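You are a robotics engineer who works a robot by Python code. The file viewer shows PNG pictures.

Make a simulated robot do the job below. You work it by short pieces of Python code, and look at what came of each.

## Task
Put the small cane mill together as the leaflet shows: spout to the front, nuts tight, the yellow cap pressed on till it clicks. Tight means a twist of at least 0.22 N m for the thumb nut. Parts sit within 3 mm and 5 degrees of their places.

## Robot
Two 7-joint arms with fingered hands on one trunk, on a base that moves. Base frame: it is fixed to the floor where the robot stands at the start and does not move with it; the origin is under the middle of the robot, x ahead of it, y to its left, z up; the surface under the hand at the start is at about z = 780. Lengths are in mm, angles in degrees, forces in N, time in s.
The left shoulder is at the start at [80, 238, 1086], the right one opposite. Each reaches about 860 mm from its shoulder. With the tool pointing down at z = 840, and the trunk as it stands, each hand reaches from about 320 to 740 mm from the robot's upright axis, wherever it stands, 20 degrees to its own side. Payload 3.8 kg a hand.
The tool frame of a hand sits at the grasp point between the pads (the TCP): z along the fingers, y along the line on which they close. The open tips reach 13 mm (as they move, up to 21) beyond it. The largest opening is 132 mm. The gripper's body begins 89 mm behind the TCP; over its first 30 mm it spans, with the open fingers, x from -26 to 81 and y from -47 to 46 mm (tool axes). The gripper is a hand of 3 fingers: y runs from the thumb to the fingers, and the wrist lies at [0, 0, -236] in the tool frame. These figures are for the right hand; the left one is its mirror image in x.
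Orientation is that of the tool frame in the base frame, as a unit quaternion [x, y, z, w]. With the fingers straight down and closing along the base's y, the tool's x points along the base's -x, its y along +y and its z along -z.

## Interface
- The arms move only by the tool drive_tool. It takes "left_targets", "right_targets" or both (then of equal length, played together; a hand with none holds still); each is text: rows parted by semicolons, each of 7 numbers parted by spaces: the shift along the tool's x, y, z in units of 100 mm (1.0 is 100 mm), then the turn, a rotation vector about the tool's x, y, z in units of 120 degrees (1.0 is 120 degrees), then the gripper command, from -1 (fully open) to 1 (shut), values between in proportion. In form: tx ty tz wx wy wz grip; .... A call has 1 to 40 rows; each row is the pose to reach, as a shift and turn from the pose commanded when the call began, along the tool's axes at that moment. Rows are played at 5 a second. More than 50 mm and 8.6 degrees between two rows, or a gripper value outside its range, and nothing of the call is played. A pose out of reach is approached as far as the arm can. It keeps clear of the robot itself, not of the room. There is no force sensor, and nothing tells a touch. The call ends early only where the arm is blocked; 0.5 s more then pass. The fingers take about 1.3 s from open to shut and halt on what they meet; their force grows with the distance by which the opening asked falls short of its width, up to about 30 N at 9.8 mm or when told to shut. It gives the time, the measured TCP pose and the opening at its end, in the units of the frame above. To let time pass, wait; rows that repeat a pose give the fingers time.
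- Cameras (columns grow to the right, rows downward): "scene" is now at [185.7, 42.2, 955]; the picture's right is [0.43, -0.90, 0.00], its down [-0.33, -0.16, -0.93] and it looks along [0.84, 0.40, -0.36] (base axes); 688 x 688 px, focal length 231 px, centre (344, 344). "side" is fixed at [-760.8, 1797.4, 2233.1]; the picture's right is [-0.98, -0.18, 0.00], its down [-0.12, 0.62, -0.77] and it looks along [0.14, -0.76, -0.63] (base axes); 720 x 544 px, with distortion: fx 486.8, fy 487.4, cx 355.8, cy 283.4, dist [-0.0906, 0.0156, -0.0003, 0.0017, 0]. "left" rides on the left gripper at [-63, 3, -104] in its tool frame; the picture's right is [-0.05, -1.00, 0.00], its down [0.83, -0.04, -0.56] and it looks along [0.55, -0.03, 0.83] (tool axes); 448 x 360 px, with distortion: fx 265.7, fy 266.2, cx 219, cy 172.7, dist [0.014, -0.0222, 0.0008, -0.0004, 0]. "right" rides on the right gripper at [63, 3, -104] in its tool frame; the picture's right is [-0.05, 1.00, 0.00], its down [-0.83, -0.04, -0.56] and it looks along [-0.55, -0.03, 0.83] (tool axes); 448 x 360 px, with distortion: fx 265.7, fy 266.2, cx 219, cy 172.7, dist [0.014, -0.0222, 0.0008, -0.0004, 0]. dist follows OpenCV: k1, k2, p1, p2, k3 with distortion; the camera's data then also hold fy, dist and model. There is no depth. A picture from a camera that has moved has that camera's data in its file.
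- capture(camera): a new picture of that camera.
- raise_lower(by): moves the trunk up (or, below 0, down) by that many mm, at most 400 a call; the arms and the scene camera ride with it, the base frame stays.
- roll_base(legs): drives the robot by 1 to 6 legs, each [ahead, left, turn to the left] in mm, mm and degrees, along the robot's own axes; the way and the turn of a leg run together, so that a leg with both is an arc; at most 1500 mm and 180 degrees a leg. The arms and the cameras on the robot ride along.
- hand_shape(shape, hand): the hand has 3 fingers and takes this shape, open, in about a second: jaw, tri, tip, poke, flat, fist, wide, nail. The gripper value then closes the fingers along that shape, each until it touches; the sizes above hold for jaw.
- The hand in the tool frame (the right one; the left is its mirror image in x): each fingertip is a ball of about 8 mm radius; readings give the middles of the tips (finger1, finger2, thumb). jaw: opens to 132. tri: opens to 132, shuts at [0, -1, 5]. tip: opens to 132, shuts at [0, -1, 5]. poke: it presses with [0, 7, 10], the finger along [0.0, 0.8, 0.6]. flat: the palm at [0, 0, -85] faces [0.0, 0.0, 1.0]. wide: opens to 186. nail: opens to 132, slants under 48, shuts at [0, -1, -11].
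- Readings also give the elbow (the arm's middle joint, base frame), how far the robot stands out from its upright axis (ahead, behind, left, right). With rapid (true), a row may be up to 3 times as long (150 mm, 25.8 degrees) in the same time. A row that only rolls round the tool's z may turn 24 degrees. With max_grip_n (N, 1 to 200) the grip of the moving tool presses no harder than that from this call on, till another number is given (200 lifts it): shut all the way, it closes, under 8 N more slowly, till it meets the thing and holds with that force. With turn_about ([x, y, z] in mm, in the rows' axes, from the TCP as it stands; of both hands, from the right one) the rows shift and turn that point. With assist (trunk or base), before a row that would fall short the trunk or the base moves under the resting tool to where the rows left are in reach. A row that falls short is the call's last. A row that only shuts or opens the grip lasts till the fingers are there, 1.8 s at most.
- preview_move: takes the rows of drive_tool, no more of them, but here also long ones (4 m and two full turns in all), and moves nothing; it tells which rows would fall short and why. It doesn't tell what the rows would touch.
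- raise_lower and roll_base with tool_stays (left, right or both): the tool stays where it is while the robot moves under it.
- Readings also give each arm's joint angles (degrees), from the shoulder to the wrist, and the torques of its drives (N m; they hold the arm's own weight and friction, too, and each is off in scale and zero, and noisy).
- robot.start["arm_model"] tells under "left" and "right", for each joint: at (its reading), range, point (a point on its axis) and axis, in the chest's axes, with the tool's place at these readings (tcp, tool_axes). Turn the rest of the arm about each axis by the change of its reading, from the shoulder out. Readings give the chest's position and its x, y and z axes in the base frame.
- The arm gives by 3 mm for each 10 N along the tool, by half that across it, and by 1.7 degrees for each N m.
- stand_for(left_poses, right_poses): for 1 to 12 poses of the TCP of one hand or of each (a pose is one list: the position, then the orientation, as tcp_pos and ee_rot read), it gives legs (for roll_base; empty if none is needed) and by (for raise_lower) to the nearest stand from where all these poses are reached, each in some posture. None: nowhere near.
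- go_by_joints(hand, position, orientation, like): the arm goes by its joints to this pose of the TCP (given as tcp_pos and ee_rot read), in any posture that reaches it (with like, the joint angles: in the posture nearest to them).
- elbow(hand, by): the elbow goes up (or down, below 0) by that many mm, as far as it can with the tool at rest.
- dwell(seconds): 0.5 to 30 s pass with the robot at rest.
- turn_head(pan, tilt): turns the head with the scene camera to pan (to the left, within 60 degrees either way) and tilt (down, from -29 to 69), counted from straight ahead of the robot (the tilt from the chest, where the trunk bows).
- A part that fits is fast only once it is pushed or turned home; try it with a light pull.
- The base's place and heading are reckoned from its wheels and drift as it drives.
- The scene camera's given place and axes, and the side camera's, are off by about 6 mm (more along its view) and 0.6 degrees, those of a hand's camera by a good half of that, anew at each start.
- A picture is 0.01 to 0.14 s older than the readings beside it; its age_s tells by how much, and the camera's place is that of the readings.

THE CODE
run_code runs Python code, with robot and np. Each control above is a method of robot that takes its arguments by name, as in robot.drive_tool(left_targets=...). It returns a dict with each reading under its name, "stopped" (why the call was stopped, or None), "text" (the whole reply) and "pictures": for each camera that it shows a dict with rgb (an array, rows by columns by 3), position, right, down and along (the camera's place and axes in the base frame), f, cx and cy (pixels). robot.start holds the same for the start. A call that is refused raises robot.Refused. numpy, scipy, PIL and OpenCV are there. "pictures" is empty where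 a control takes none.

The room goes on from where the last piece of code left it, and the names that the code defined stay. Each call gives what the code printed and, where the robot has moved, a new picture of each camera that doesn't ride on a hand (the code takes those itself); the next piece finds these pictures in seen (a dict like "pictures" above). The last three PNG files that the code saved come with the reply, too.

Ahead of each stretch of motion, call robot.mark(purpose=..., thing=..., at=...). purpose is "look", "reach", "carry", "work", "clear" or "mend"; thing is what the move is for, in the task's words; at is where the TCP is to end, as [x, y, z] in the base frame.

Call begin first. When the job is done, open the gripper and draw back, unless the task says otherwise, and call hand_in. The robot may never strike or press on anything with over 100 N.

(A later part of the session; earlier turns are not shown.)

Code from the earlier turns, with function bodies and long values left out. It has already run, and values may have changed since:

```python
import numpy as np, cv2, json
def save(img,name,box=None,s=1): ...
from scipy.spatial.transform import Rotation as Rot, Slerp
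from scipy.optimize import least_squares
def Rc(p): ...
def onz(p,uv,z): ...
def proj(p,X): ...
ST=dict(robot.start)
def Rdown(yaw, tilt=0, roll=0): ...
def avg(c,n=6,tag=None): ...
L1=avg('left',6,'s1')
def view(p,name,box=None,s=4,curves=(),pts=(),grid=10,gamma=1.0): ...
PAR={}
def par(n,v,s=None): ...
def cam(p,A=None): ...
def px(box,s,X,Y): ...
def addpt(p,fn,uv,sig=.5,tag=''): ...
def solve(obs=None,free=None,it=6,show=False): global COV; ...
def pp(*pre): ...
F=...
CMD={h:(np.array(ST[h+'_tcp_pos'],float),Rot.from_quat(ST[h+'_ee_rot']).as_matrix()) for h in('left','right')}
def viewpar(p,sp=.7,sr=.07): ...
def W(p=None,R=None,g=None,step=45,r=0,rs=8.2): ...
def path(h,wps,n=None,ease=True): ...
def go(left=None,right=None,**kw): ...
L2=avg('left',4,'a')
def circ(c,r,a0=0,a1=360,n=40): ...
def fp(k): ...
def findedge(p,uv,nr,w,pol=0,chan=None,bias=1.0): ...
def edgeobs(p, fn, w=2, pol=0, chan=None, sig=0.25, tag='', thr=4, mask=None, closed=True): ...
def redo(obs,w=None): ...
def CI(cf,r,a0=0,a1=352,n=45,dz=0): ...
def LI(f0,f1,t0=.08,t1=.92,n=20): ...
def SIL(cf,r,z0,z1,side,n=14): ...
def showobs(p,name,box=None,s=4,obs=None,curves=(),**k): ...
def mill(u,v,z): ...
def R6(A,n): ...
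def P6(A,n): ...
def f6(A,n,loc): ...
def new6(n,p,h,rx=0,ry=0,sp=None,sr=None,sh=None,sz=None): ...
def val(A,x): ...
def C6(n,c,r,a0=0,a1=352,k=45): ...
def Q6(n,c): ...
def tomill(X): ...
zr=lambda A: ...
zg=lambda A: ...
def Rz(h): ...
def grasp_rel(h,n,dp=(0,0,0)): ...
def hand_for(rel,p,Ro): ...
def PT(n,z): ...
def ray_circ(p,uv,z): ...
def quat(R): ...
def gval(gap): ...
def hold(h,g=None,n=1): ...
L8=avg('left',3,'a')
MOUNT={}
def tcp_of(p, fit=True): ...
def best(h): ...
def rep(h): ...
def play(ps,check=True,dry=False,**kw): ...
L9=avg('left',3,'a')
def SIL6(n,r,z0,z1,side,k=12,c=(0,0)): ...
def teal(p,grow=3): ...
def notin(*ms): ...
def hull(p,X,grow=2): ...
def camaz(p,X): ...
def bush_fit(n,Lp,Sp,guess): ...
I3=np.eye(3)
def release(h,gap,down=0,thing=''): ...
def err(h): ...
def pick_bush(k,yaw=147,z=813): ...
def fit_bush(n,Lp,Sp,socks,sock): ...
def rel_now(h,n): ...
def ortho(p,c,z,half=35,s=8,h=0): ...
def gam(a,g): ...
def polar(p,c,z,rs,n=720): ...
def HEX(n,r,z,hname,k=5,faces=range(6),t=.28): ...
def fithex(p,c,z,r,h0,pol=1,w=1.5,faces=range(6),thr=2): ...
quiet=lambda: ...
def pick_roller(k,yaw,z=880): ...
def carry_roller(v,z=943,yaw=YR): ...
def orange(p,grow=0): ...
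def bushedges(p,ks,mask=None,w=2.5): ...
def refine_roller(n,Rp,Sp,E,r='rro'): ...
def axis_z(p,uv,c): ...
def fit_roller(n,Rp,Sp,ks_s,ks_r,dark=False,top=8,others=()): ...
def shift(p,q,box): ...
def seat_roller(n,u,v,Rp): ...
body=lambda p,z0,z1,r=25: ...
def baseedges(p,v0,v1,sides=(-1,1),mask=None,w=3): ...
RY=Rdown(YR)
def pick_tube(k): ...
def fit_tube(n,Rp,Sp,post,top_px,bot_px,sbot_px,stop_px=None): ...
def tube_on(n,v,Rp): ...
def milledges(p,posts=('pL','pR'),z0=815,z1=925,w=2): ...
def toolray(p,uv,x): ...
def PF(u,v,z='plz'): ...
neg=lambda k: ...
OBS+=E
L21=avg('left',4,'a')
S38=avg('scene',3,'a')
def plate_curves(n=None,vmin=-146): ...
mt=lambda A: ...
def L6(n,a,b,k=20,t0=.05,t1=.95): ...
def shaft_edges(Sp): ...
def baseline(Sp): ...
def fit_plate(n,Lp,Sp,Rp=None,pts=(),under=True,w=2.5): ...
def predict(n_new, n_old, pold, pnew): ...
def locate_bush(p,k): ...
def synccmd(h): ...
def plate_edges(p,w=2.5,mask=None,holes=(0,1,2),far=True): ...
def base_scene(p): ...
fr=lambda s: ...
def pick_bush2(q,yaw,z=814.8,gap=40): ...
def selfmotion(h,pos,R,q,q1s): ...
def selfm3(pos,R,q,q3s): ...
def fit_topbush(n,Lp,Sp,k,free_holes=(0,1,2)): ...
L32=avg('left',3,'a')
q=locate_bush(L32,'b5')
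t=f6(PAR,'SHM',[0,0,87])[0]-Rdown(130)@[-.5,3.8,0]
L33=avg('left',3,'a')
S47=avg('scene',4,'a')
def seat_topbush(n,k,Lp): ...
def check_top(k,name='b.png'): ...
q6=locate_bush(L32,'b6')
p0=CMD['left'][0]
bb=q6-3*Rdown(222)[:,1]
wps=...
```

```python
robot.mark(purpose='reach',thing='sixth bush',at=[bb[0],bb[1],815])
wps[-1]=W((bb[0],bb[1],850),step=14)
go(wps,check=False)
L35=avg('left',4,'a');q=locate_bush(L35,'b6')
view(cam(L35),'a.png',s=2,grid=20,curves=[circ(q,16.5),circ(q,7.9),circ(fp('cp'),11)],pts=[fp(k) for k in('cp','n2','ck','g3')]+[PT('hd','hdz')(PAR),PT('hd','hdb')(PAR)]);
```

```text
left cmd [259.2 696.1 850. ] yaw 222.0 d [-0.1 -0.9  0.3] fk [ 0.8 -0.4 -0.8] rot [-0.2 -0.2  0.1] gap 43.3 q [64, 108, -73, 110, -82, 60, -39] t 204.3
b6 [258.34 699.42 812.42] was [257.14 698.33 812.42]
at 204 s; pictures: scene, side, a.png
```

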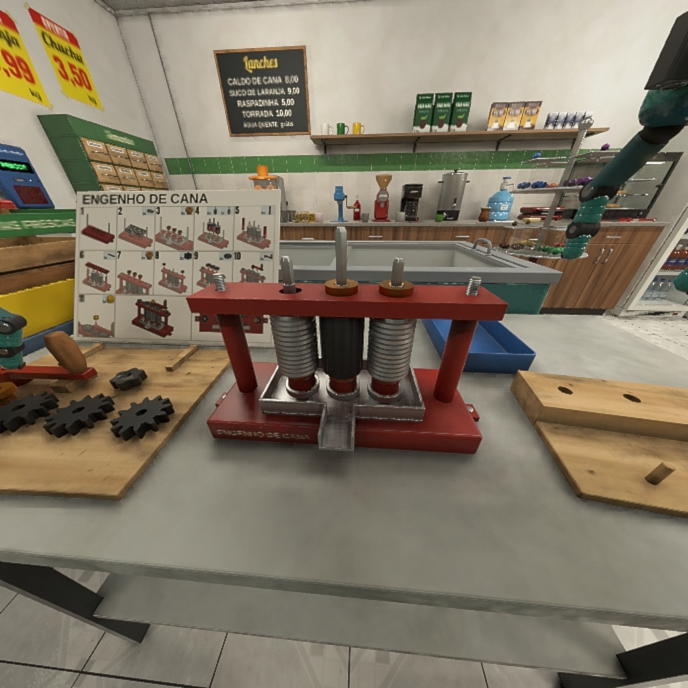

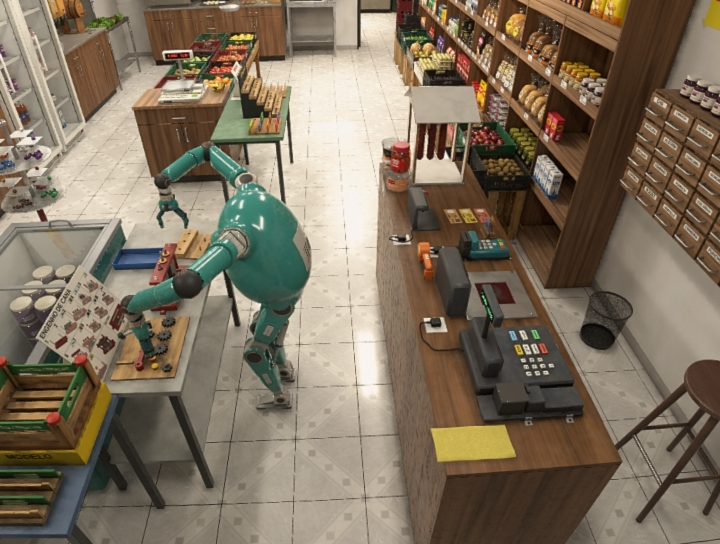

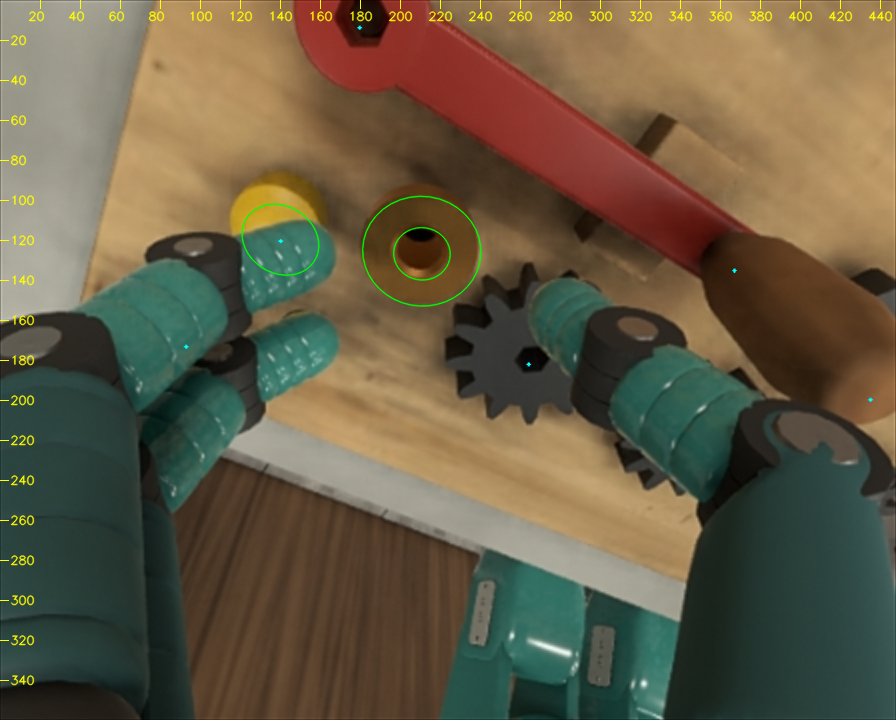

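```python
par('cpr',12.3);az=camaz(L35,fp('cp'));tl=teal(L35,3)
addpt(L35,F['ck'],(181.5,9),1.5);addpt(L35,F['g3'],(265.5,179.5),2)
E=edgeobs(L35,CI(F['cp'],'cpr',az-100,az+100,30),5,0,chan=[1,1,-1],tag='cap',mask=notin(tl))
for p in(L1,L2): E+=edgeobs(p,CI(F['cp'],'cpr',camaz(p,fp('cp'))+100,camaz(p,fp('cp'))+260,16),2,-1,chan=[1,1,-2],tag='cap')
fr=lambda s:s.startswith('cp')
solve([o for o in OBS if o['tag']=='cp']+E,fr);redo(E,1.5);solve([o for o in OBS if o['tag']=='cp']+E,fr);pp('cp')
showobs(L35,'a.png',(100,70,180,140),6,obs=E)
c=fp('cp');hd=np.array([PAR['hdx'],PAR['hdy']]);g3=onz(cam(L35),(265.5,179.5),PAR['gz'])
for yaw in(218,222,228):
    R=Rdown(yaw);t=np.array([q[0],q[1],815.5])-3*R[:,1];gap=38;out=[]
    for x in(-12,12):
        f=t+R@[x,gap/2+8.5,4.8];dr=max(0,np.linalg.norm((f-c)[:2])-PAR['cpr']);out.append(round(np.hypot(dr,f[2]-c[2])-8,1))
    th=t+R@[0,-gap/2-9,4];k2=t+R@[0,-56,-45];arm=(Rz(PAR['Ph']).T@(th-[PAR['Px'],PAR['Py'],0]))[0]
    print(yaw,'fingers-cap',out,'thumb-gear',round(np.linalg.norm((th-g3)[:2])-29.3-4.5,1),'thumb-arm',round(-80.5-arm-8,1),'knuckle-handle',round(np.linalg.norm(k2[:2]-hd)-12-12.5,1))
```

```text
median abs px 0.42
median abs px 0.38
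cpz=805.90(0.28)  cpx=229.11(0.17)  cpy=729.16(0.17)  cpr=11.10(0.13)
218 fingers-cap [np.float64(5.6), np.float64(0.8)] thumb-gear 5.6 thumb-arm 10.5 knuckle-handle 3.5
222 fingers-cap [np.float64(4.0), np.float64(2.1)] thumb-gear 7.7 thumb-arm 8.6 knuckle-handle 2.8
228 fingers-cap [np.float64(1.7), np.float64(4.3)] thumb-gear 10.9 thumb-arm 5.8 knuckle-handle 3.3
at 204 s; pictures: a.png
```

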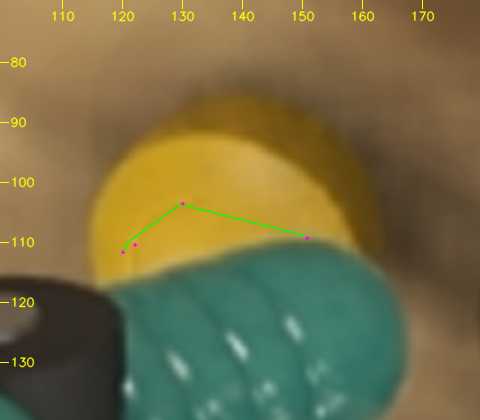

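```python
c35=cam(L35)
def circfit(P_):
    s=least_squares(lambda x:np.linalg.norm(P_[:,:2]-x[:2],axis=1)-x[2],np.r_[P_[:,:2].mean(0),11]);return s.x,np.abs(s.fun).max()
top=[px((100,70),6,*xy) for xy in[(91,232),(103,180),(140,146),(200,133),(270,152),(325,195),(357,245),(96,275)]]
bot=[px((100,70),6,*xy) for xy in[(175,112),(235,93),(300,110),(355,160),(380,225)]]
for z in(799,802,805): print(z,circfit(np.array([onz(c35,u,z) for u in top])),'L1',onz(cam(L1),px((0,0),2,99,19),z)[:2],'L2',onz(cam(L2),px((0,0),2.5,351,593),z)[:2])
print('bottom',circfit(np.array([onz(c35,u,788.5) for u in bot])))
```

```text
799 (array([229.11, 731.98,  13.1 ]), np.float64(0.29729698960701967)) L1 [228.42 730.28] L2 [226.74 734.69]
802 (array([230.61, 732.16,  12.84]), np.float64(0.29138842957217825)) L1 [228.9  728.73] L2 [228.72 731.77]
805 (array([232.1 , 732.34,  12.58]), np.float64(0.2854798696207599)) L1 [229.39 727.19] L2 [230.71 728.86]
bottom (array([230.37, 732.12,  12.72]), np.float64(0.12642913369483644))
at 204 s; pictures: none, as the robot has not moved
```

```python
PAR.update(cpx=230.5,cpy=732.1,cpz=801.8,cpr=12.8)
R=Rdown(220);t=np.array([q[0],q[1],815.8])-3*R[:,1]-.5*err('left')
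ps=path('left',[W(t+[0,0,18],R,g=gval(38),step=10),W(t,step=6)],ease=False);ps.append((ps[-1][0],ps[-1][1],1.))
play({'left':ps},max_grip_n=15);print(ST['left_fingertips'])
YB=135
t=f6(PAR,'SHL',[0,0,63])[0]-Rdown(YB)@[-.5,3.8,0];p0=CMD['left'][0]
robot.mark(purpose='carry',thing='sixth bush',at=(t-[0,0,49]).tolist())
go([W(p0+[0,0,30],step=12),W(p0+[0,0,120],step=30,r=40),W((330,520,1030),170,r=100),W((t[0]-5,t[1]+18,1032),YB,r=20),W(t+[0,0,10],step=18),W(t,step=5)])
L36=avg('left',3,'a');S49=avg('scene',4,'a')
E=fit_topbush('B6',L36,S49,'L',(1,))
```

```text
left cmd [260.1 697.4 815.9] yaw 220.0 d [ 1.7  0.6 -1.1] fk [ 0.5 -0.1 -1.2] rot [-0.2 -0.2 -0. ] gap 25.4 q [61, 104, -75, 108, -84, 56, -40] t 206.8
[[-11.4, 19.1, 5.2], [11.3, 21.3, 4.4], [0.7, -20.2, 3.1]]
left cmd [ 378.1  316.3 1005. ] yaw 135.0 d [-1.  -1.2 -0.1] fk [-1.6 -1.2  1.5] rot [-0.2  0.1 -0. ] gap 25.1 q [100, 54, -60, 114, -81, 100, -62] t 211.3
median abs px 0.18
median abs px 0.16
B6x=378.58(0.11)  B6y=318.59(0.11)  B6z=1005.13(0.17)  B6h=-0.00(0.00)  B6rx=-1.85(0.49)  B6ry=-0.10(0.56)
[[  -3.5    53.85 1005.13]
 [  -3.64   53.08  981.14]] tip [[ -0.92  53.23 973.5 ]]
at 211 s; pictures: scene, side, a.png
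```

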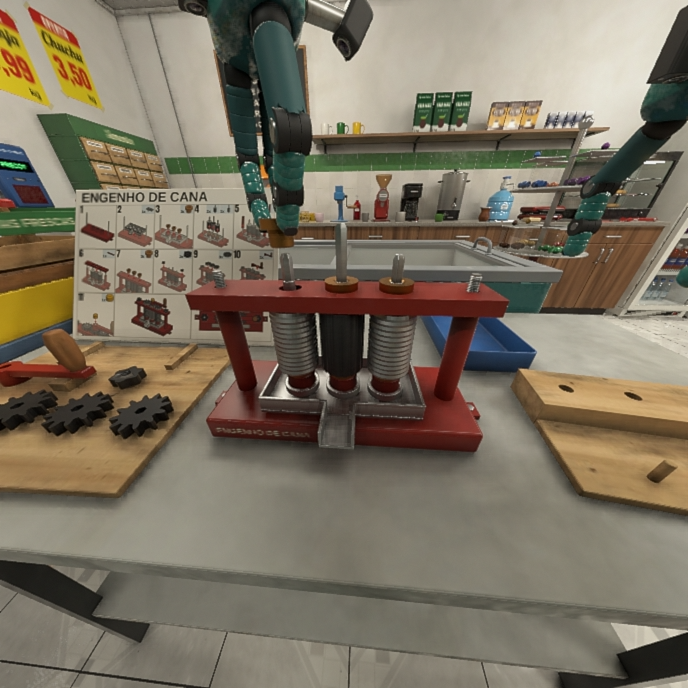

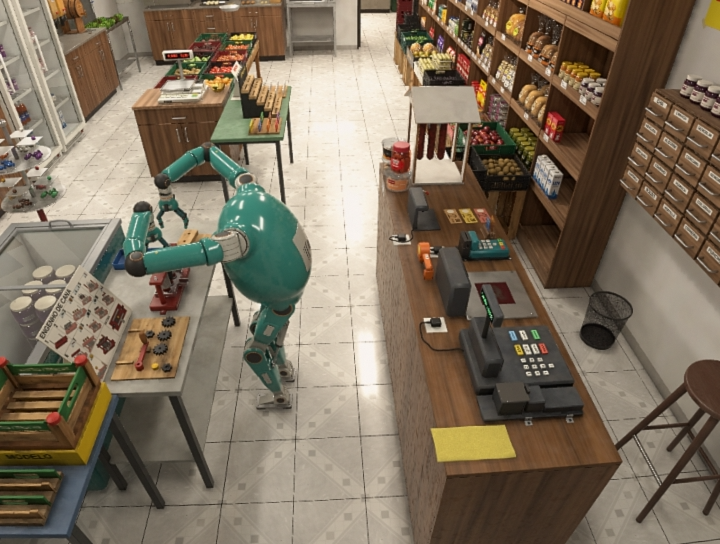

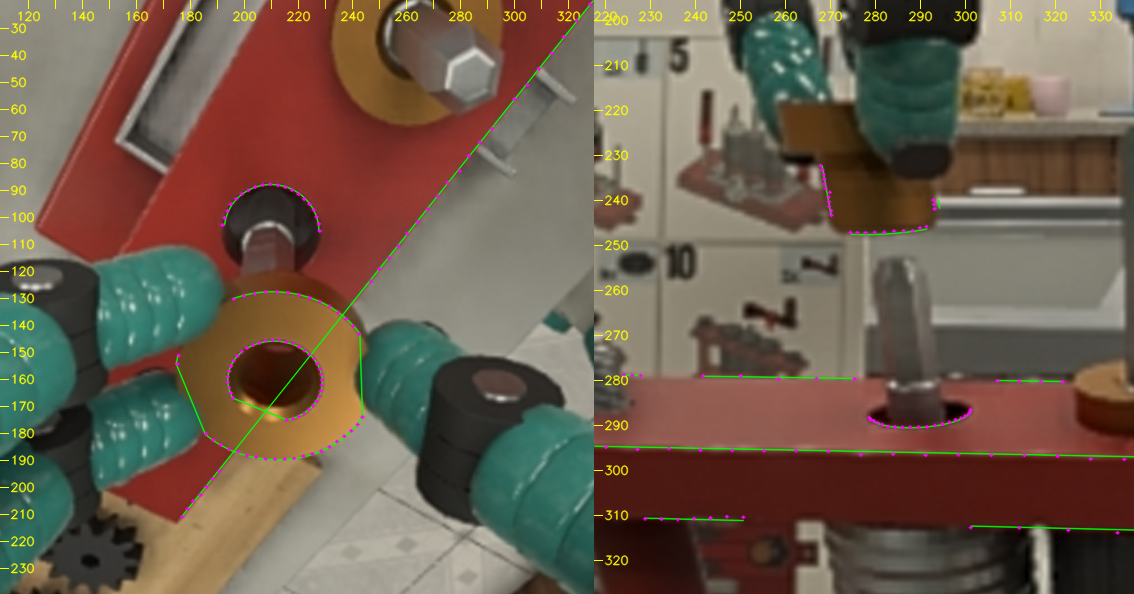

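```python
E2=[]
for sd in(-1,1): E2+=edgeobs(S49,SIL6('SHL',5.6,9,24,sd),2.5,closed=False,tag='shaft',sig=.4)+edgeobs(L36,SIL6('SHL',5.7,8,20,sd),3,closed=False,tag='shaft',sig=.3)
solve(E2,lambda s:s in('SHLx','SHLy'));print(tomill(f6(PAR,'SHL',[0,0,31.5])),len(E2))
assert np.linalg.norm(tomill(f6(PAR,'SHL',[0,0,31.5]))[0,:2]-[0,52.5])<2.5
seat_topbush('B6','L',L36)
```

```text
median abs px 0.14
[[ -0.5   53.04 973.5 ]] 4
flange top ends at 955.3
left cmd [380.8 315.  969.1] yaw 135.0 d [ 0.4 -0.8  1.2] fk [ 0.  -0.3  2.3] rot [-0.  -0.2  0.1] gap 25.1 q [98, 52, -63, 114, -86, 99, -62] t 213.4
slip (np.int64(0), np.int64(0), 0.9) [ 0.25 -0.53  1.74]
left cmd [379.8 314.9 955.8] yaw 135.0 d [-0.9  0.   1.2] fk [-0.4 -0.6  1.8] rot [-0.1 -0.3 -0. ] gap 24.9 q [96, 52, -64, 115, -88, 98, -62] t 214.9
slip (np.int64(0), np.int64(0), 0.91) [-0.7  -0.27  1.51]
at 215 s; pictures: scene, side, a.png
```

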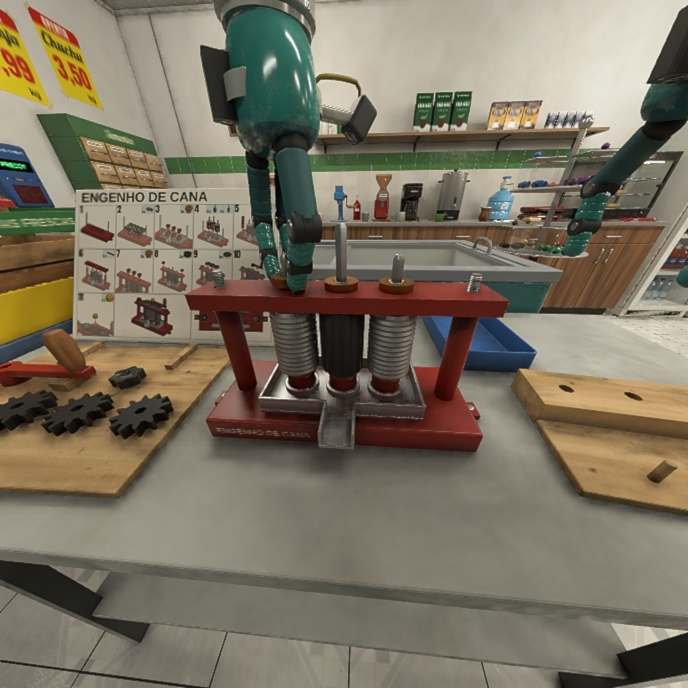

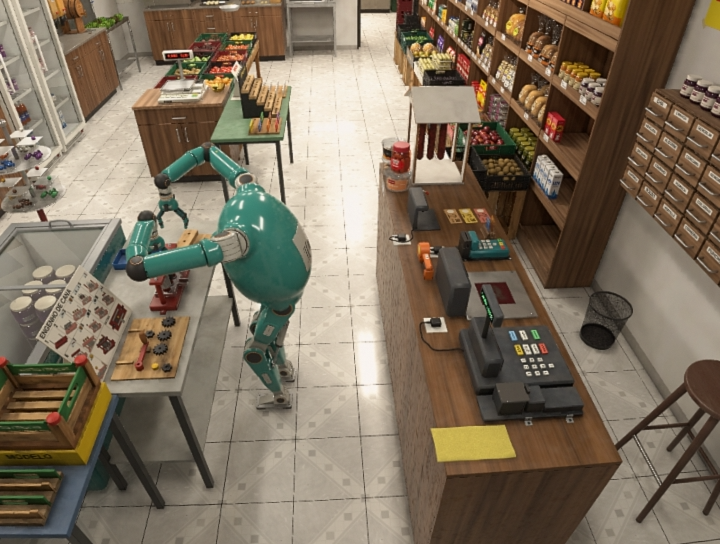

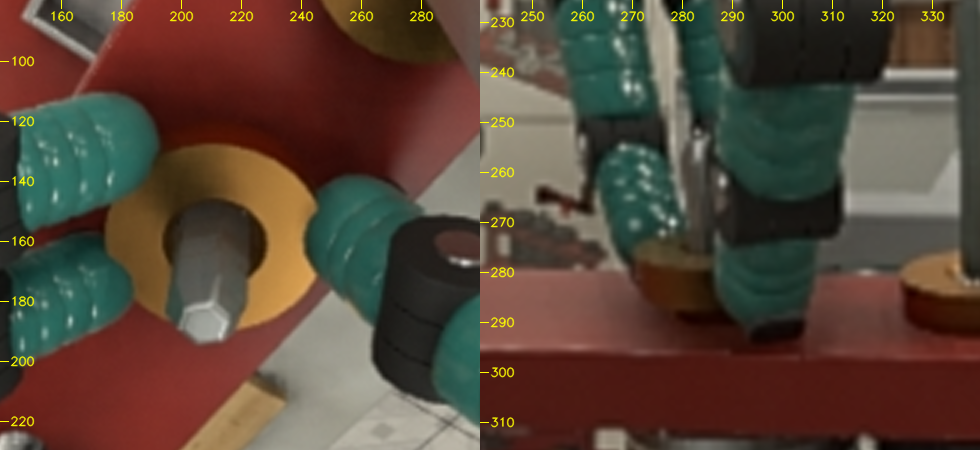

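```python
release('left',44,0,'sixth bush')
L37,S50=check_top('L')
a=np.hstack([ortho(p,fp(k),PAR['nz'],26,6) for p,k in((L21,'n1'),(L9,'n1'),(L32,'n2'),(L1,'n2'))])
u,v=proj(cam(S38),fp('n1'))[0].astype(int);b=view(cam(S38),None,(u-32,v-14,u+32,v+22),9.75);u,v=proj(cam(S49),fp('n1'))[0].astype(int);c=view(cam(S49),None,(u-32,v-14,u+32,v+22),9.75)
save(gam(np.vstack([a,np.hstack([b,c])[:,:a.shape[1]]]),.6),'a.png')
```

```text
left cmd [379.8 314.9 955.8] yaw 135.0 d [ 0.4  0.3 -0.3] fk [-1.  -0.3  0.6] rot [ 0.  -0.1  0.1] gap 45.5 q [96, 52, -64, 115, -88, 98, -62] t 216.4
at 216 s; pictures: scene, side, b.png, a.png
```

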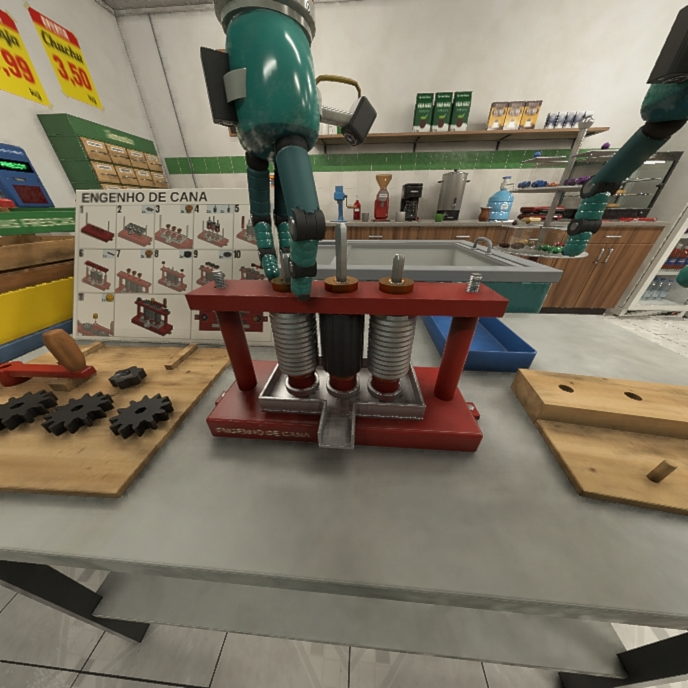

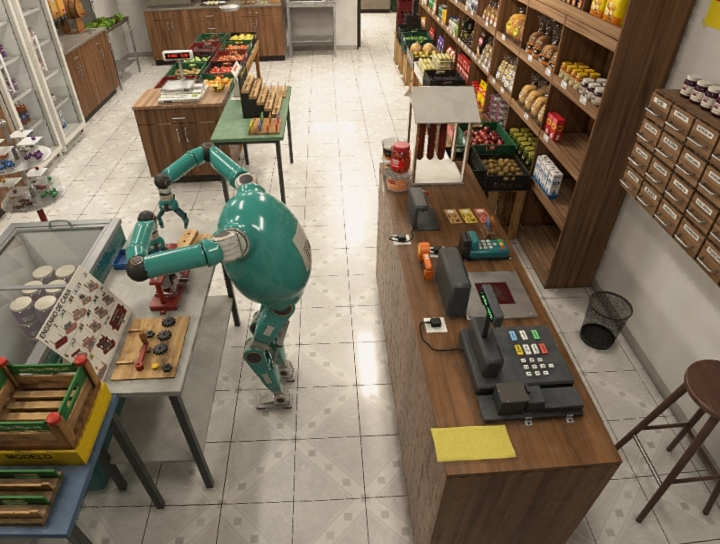

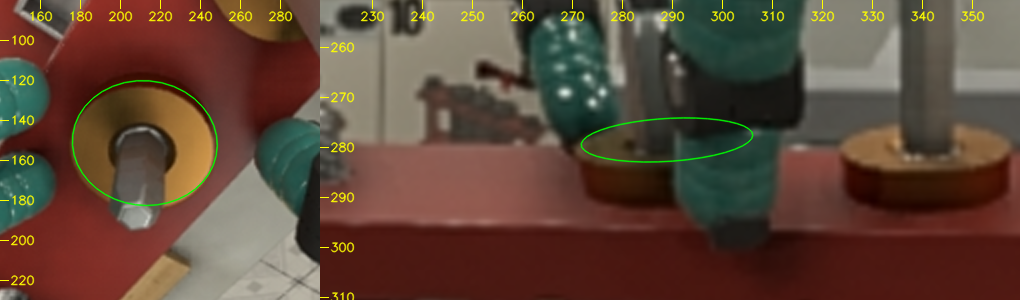

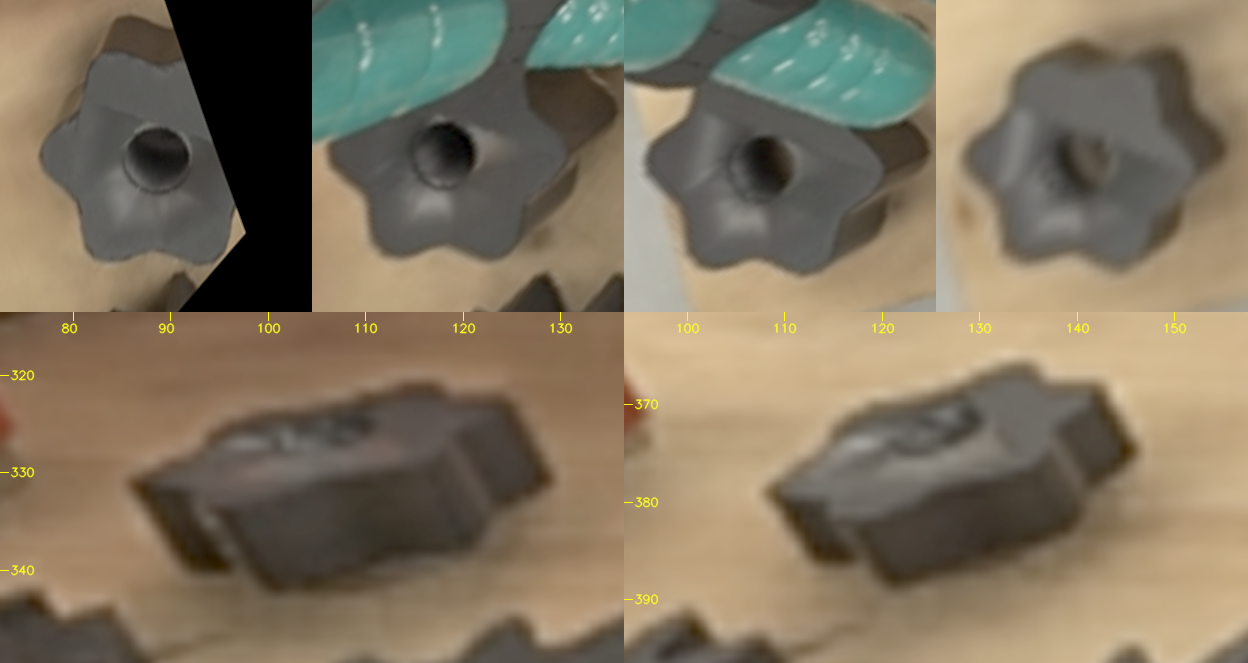

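```python
def star(A,ph,a0=0,a1=360,k=72):
    a=np.radians(np.linspace(a0,a1,k));r=A['nr']+A['na']*np.cos(6*(a-np.radians(ph)));return np.stack([r*np.cos(a),r*np.sin(a),0*a],1)
def STAR(n,z,a0,a1,k=60): return lambda A,o=None: star(A,A[n+'h'],a0,a1,k)+[A[n+'x'],A[n+'y'],A[z]]
for n,v in dict(nr=17.6,na=2.1,nzl=801,nzb=789,nri=5.2,n1h=30,n2h=24,nzh=802).items(): par(n,v,5)
PAR['n1x'],PAR['n1y']=onz(cam(L21),px((0,0),2,790,52),802)[:2];PAR['n2x'],PAR['n2y']=onz(cam(L32),px((0,0),2.5,400,509),802)[:2]
def nut_obs(w):
    E=[]
    for p,n in((L21,'n1'),(L9,'n1'),(L8,'n1'),(S38,'n1'),(S49,'n1'),(L2,'n1'),(L32,'n2'),(L1,'n2'),(L8,'n2')):
        c=np.array([PAR[n+'x'],PAR[n+'y'],801]);az=camaz(p,c);m=notin(teal(p,3))
        E+=edgeobs(p,STAR(n,'nzl',az+115,az+245),w,1,chan=[1,0,-.5],tag='far',mask=m,thr=8)
        if p in(L9,S38,S49,L32) if False else any(p is x for x in(L9,S38,S49,L32)): E+=edgeobs(p,STAR(n,'nzb',az-45,az+45,30),w,1,chan=[1,0,-.5],tag='near',mask=m,thr=8)
        if any(p is x for x in(L21,L9,L32)): E+=edgeobs(p,CI(PT(n,'nzh'),'nri',az-70,az+70,14),w,1,tag='hole',mask=m)
    return E
for p in(L21,L9,S38,S49,L32): viewpar(p)
fr=lambda s:s[0]=='n' or s.startswith(tuple('v%d_'%p['id'] for p in(L21,L9,L32)))
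for w in(3,2,1.5): E=nut_obs(w);solve(E,fr)
pp('n')
def crop(p,c,half=40,s=4,**k):
    u,v=proj(cam(p),c)[0].astype(int);return showobs(p,None,(u-half,v-half,u+half,v+half),s,grid=0,**k)
n1=np.array([PAR['n1x'],PAR['n1y'],800]);n2=np.array([PAR['n2x'],PAR['n2y'],800])
save(np.hstack([crop(L21,n1,60,2.5,obs=E,gamma=.6),crop(L9,n1,50,3,obs=E,gamma=.6),crop(S38,n1,25,6,obs=E,gamma=.6),crop(L32,n2,50,3,obs=E,gamma=.6)]),'a.png')
```

```text
median abs px 0.33
median abs px 0.27
median abs px 0.25
nz=805.04(0.00)  n1x=333.14(0.12)  n1y=577.41(0.18)  n2x=176.30(0.18)  n2y=732.75(0.20)  nr=17.70(0.09)  na=1.95(0.05)  nzl=802.60(0.17)  nzb=787.16(0.17)  nri=5.39(0.12)  n1h=28.78(0.37)  n2h=25.65(0.44)  nzh=802.17(0.27)
at 216 s; pictures: a.png
```

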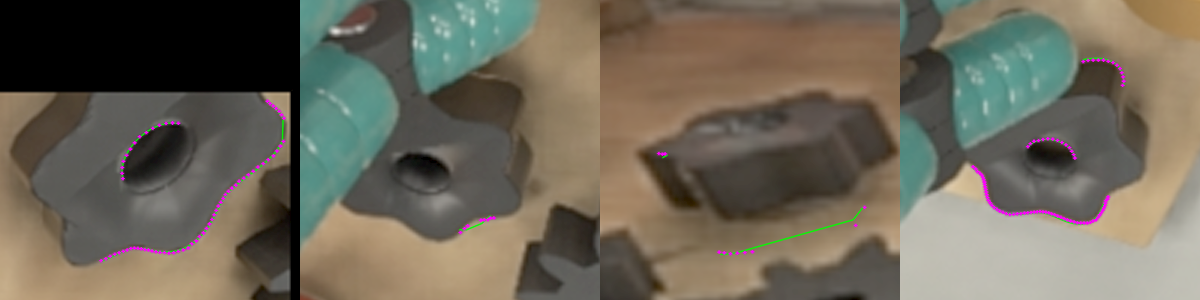

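```python
for p in(L21,L9,L32):
    for i in range(6): PAR[f'v{p["id"]}_{i}']=0
ob=[(L21,px((0,0),2,790,52)),(L9,px((100,80),3.5,78,520)),(L2,px((120,90),5.5,262,351)),(S38,px((76,312),9.75,300,118)),(S49,px((94,362),9.75,930-624,430-312))]
print(proj(cam(S38),fp('n1')).astype(int),proj(cam(S49),fp('n1')).astype(int))
for p,uv in ob: print(p['id'],cam(p)['position'].round(),[onz(cam(p),uv,z)[:2].round(1) for z in(799,802,805,808)])
for p in(L9,L21,L32,L35): print(p['id'],(p['position']-(p['cmd']['left'][0]+p['cmd']['left'][1]@MOUNT['left'][0])).round(1))
def crop2(p,c,half,s,z):
    u,v=proj(cam(p),c)[0].astype(int);return view(cam(p),None,(u-half,v-half,u+half,v+half),s,grid=10,gamma=.6,curves=[star(PAR,29)+[c[0],c[1],zz] for zz in z])
save(np.hstack([crop2(p,n1,h,300/2/h,[802]) for p,h in((L9,50),(L8,50),(S38,25),(S49,25))]),'a.png')
```

```text
[[103 328]] [[124 375]]
86 [414. 556. 922.] [array([329.5, 575.6]), array([331.6, 575.1]), array([333.7, 574.7]), array([335.7, 574.2])]
26 [404. 476. 914.] [array([330.8, 584.8]), array([332.7, 582. ]), array([334.6, 579.1]), array([336.5, 576.3])]
10 [ 451.  405. 1138.] [array([332.5, 578. ]), array([333.6, 576.4]), array([334.6, 574.9]), array([335.7, 573.4])]
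91 [172. 194. 940.] [array([352.1, 609.2]), array([348.3, 600.4]), array([344.5, 591.5]), array([340.6, 582.7])]
126 [ 180.  195. 1011.] [array([340.7, 592.2]), array([338.5, 586.6]), array([336.2, 581. ]), array([333.9, 575.4])]
26 [ 1.9 -0.   1.1]
86 [-0.4 -0.9 -0.7]
116 [-1.9  1.5  0.2]
124 [1.7 1.  0.2]
at 216 s; pictures: a.png
```

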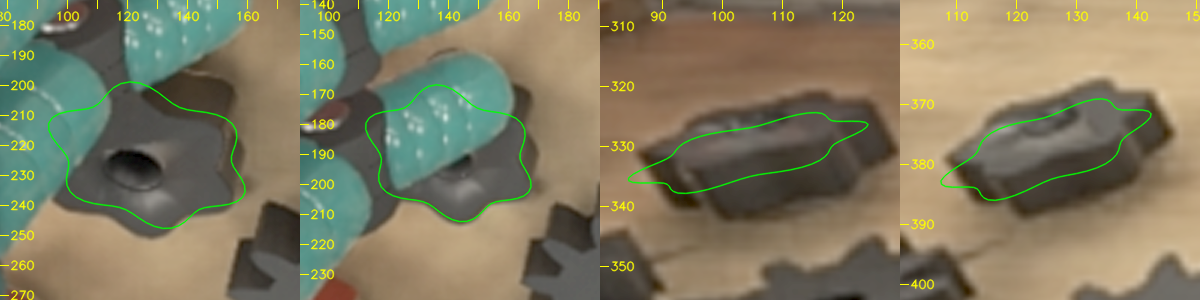

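```python
for n,v in dict(nr=17.0,na=2.0,nzl=808.5,nzb=796,nri=5.0,n1h=29,n2h=25,nzh=808.5).items(): par(n,v,5)
PAR['n1x'],PAR['n1y']=336.2,574.8;PAR['n2x'],PAR['n2y']=onz(cam(L32),px((0,0),2.5,400,509),808.5)[:2]
for w in(3,2,1.5): E=nut_obs(w);solve(E,fr)
pp('n')
n1=np.array([PAR['n1x'],PAR['n1y'],805]);n2=np.array([PAR['n2x'],PAR['n2y'],805])
save(np.hstack([crop(L21,n1,60,2.5,obs=E,gamma=.6),crop(L9,n1,50,3,obs=E,gamma=.6),crop(S38,n1,25,6,obs=E,gamma=.6),crop(L32,n2,50,3,obs=E,gamma=.6)]),'a.png')
```

```text
median abs px 0.12
median abs px 0.11
median abs px 0.11
nz=805.04(0.00)  n1x=335.28(0.09)  n1y=574.95(0.15)  n2x=177.38(0.17)  n2y=730.44(0.18)  nr=17.16(0.07)  na=2.01(0.05)  nzl=807.27(0.11)  nzb=794.23(0.14)  nri=5.19(0.10)  n1h=28.57(0.27)  n2h=26.41(0.39)  nzh=807.22(0.19)
at 216 s; pictures: a.png
```

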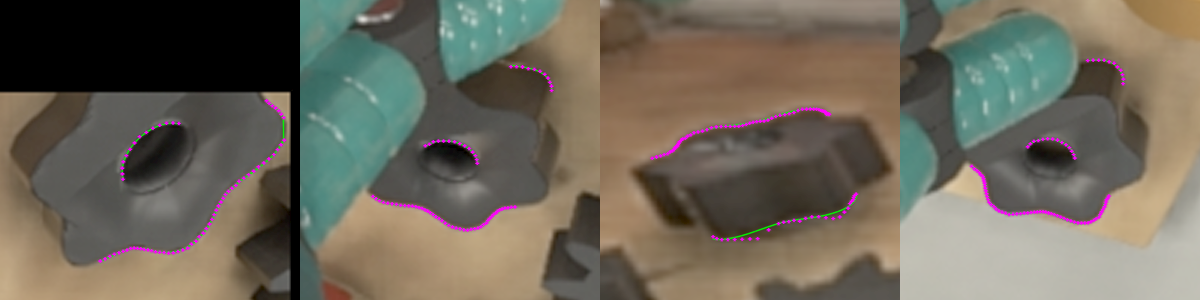

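```python
F['n1']=PT('n1','nzl');F['n2']=PT('n2','nzl')
p0=CMD['left'][0];R=Rdown(148.6);bb=fp('n1')-3.5*R[:,1]
robot.mark(purpose='reach',thing='first thumb nut',at=[bb[0],bb[1],806])
go([W(p0+[0,0,30],step=20),W(p0+[0,3,60],r=25),W((bb[0]+3,bb[1]-40,1000),R,r=70,g=gval(46)),W((bb[0],bb[1],890),step=35),W((bb[0],bb[1],830),step=14)],[W(mill(0,-300,1030),RY,step=10)])
L38=avg('left',4,'a');S51=avg('scene',3,'a');R33=avg('right',3,'a')
def locate_nut(p,n):
    viewpar(p);az=camaz(p,fp(n));m=notin(teal(p,3));c=fp(n)
    for w in(4,2):
        E=edgeobs(p,STAR(n,'nzl',az+100,az+260),w,1,chan=[1,0,-.5],tag='far',mask=m,thr=8)+edgeobs(p,CI(F[n],'nri',az-70,az+70,14),w,1,tag='hole',mask=m)
        with quiet(): solve(E,lambda s:s in(n+'x',n+'y',n+'h'))
    print(n,fp(n),PAR[n+'h'],'was',c);return fp(n)
q=locate_nut(L38,'n1')
view(cam(L38),'a.png',(60,20,380,280),2.5,grid=20,gamma=.7,curves=[star(PAR,PAR['n1h'])+q]);
```

```text
left cmd [333.5 572.  830. ] yaw 148.6 d [ 0.7 -0.3 -1.6] fk [ 1.6 -0.1 -1.7] rot [ 0.2 -0.1 -0. ] gap 45.9 q [65, 87, -62, 114, -95, 73, -87] t 219.9
right cmd [ 465.3  -24.5 1030. ] yaw 283.6 d [ 1.  -1.   0.6] fk [ 1.2 -1.4  0.1] rot [ 0.1 -0.1 -0.3] gap 97.4 q [110, 81, -77, 112, 107, -91, -129] t 219.9
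n1 [337.68 573.62 807.27] 28.645793402309728 was [335.28 574.95 807.27]
at 220 s; pictures: scene, side, a.png
```

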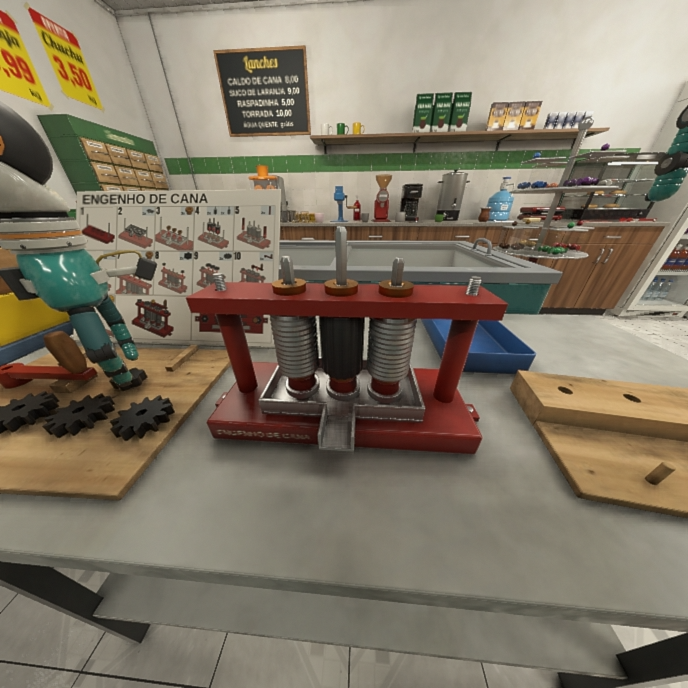

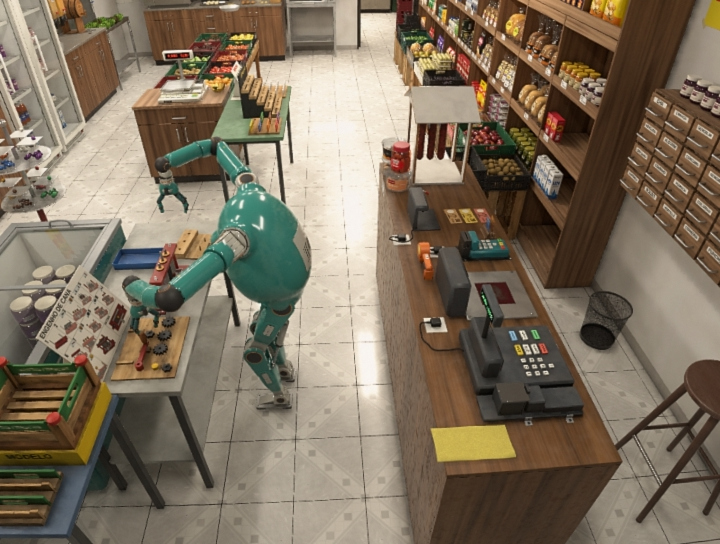

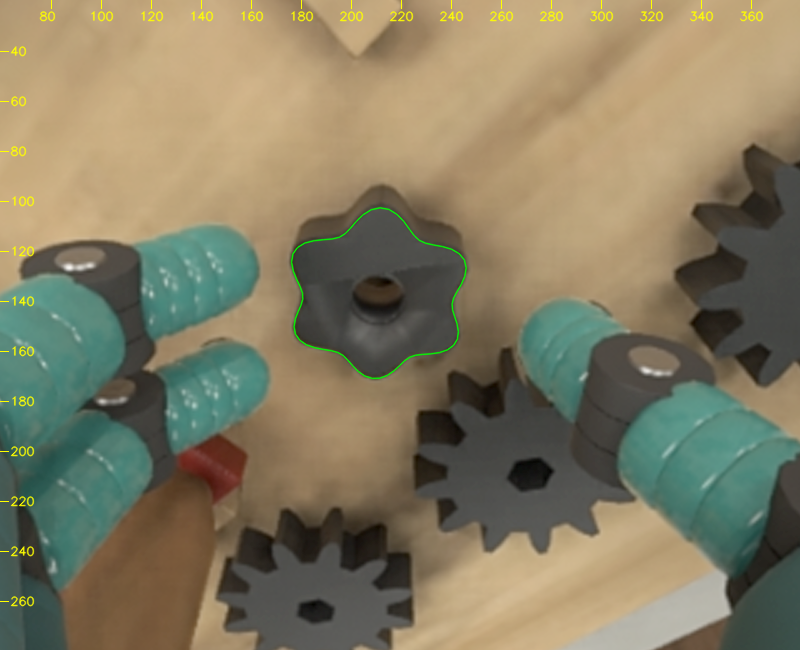

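```python
c=cam(L38);print('g2',onz(c,px((60,20),2.5,530,474),PAR['gz']),fp('g2'),'g3',onz(c,px((60,20),2.5,315,612),PAR['gz']),fp('g3'))
tp,tR=tcp_of(L38,False);print('picture tcp',tp,'best',best('left'),'cmd',CMD['left'][0],'nut in tool',tR.T@(q-tp))
```

```text
g2 [275.51 564.68 803.51] [272.65 565.76 803.51] g3 [255.26 640.83 803.51] [252.05 642.76 803.51]
picture tcp [335.64 570.57 828.67] best [334.62 571.79 828.34] cmd [333.45 571.96 830.  ] nut in tool [-0.17  3.63 21.41]
at 220 s; pictures: none, as the robot has not moved
```

```python
t=CMD['left'][0].copy();t[2]=806;t[:2]+=.4*err('left')[:2]
ps=path('left',[W(t+[0,0,8],step=10),W(t,step=5)],ease=False);ps.append((ps[-1][0],ps[-1][1],1.))
play({'left':ps},max_grip_n=20);print(ST['left_fingertips'])
L39=avg('left',2,'a')
p0=CMD['left'][0];YN=355
t=mill(0,PAR['mp'],981)-Rdown(YN)@[0,3.6,0]
robot.mark(purpose='carry',thing='first thumb nut',at=(t-[0,0,20]).tolist())
wps=[W(p0+[0,0,25],step=12),W(p0+[0,-10,100],165,step=30,r=30),W((345,510,1010),270,r=50),W(t+[0,0,30],YN,r=20),W(t+[0,0,10],step=14),W(t,step=5)]
go(wps,dry=True)
view(cam(L39),'a.png',(130,80,300,230),3,grid=20,gamma=.7);
```

```text
left cmd [333.9 571.9 806. ] yaw 148.6 d [ 0.4 -0.4 -1. ] fk [-1.3  0.2 -0.4] rot [ 0.2 -0.1 -0. ] gap 28.0 q [65, 86, -66, 113, -97, 70, -87] t 222.3
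[[-11.8, 21.3, 4.7], [12.0, 22.1, 5.1], [0.0, -22.5, 3.9]]
32 rows; left hand would fall short: row 26, 27, 28, 29, 30, 31, 32 (row 26: joint 6, 7 at its end (1 is at the shoulder); short by 2.0 mm and 60.0 degrees; another posture of the arm reaches the last pose; with assist the robot looks for a place from which the rows are in reach)
at 222 s; pictures: scene, side, a.png
```

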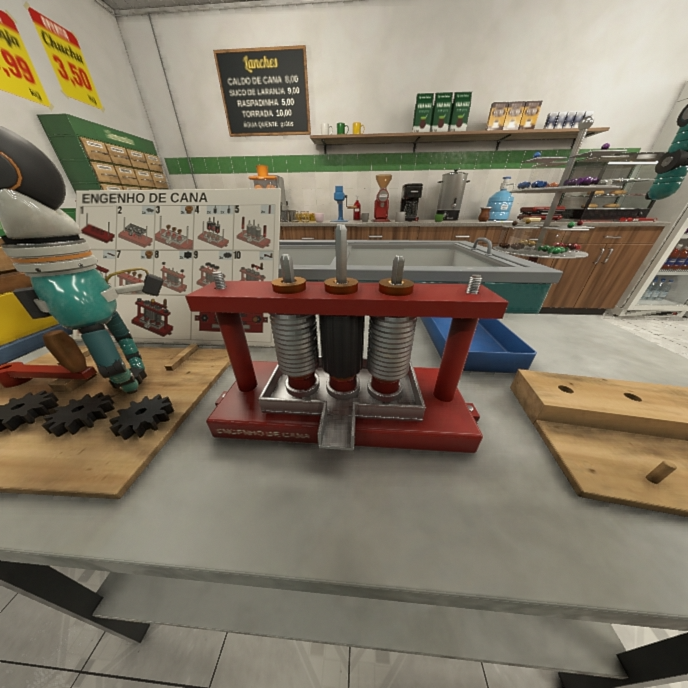

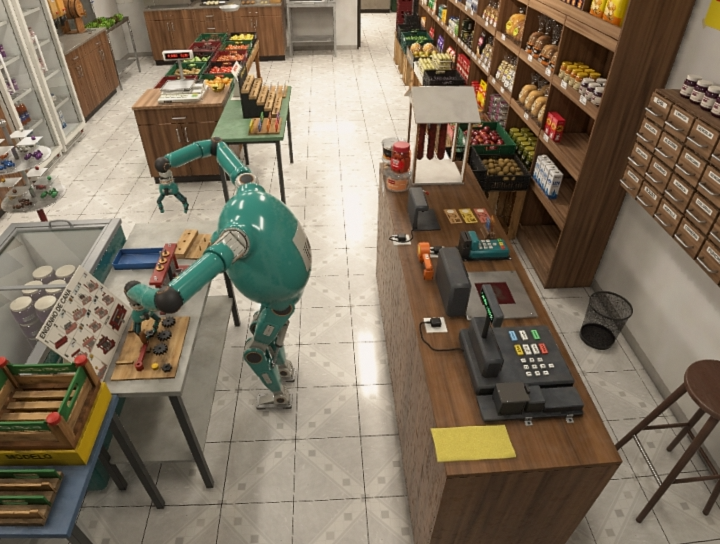

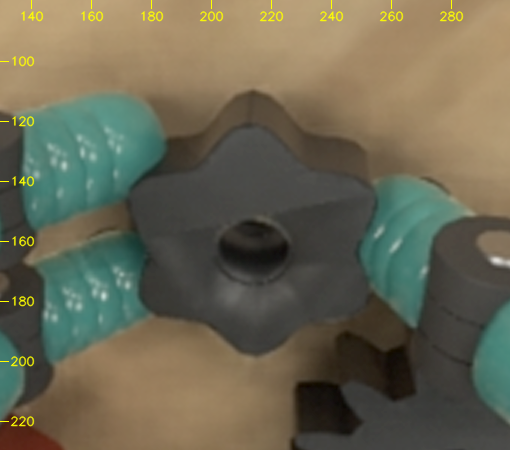

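```python
def rows(h,ps):
    p0,R0=CMD[h];prev=np.zeros(3);out=[]
    for p,R,g in ps:
        rv=np.degrees(Rot.from_matrix(R0.T@R).as_rotvec());n=np.linalg.norm(rv)
        if n>1e-6:
            c=[rv/n*(n+360*k) for k in(-1,0,1)];rv=min(c,key=lambda x:np.linalg.norm(x-prev))
        prev=rv;out.append(' '.join('%.5f'%v for v in np.r_[R0.T@(p-p0)/100,rv/120,np.clip(g,-1,1)]))
    return '; '.join(out)
go(wps)
print(ST['left_fingertips'])
L40=avg('left',4,'a');S52=avg('scene',4,'a')
a=view(cam(L40),None,(110,20,330,240),2.7,grid=20,gamma=.7,pts=[fp('pL')]);b=view(cam(S52),None,(160,200,280,332),4.5)
save(np.hstack([a[:594],b[:594]]),'a.png')
```

```text
left cmd [365.4 392.5 981. ] yaw 355.0 d [-0.5 -1.2 -0.5] fk [-1.  -0.1 -0.8] rot [ 0.   0.1 -0. ] gap 28.0 q [97, 69, -65, 119, -81, 92, 148] t 229.0
[[-11.8, 21.3, 4.7], [12.0, 22.1, 5.1], [0.0, -22.5, 3.9]]
at 229 s; pictures: scene, side, a.png
```

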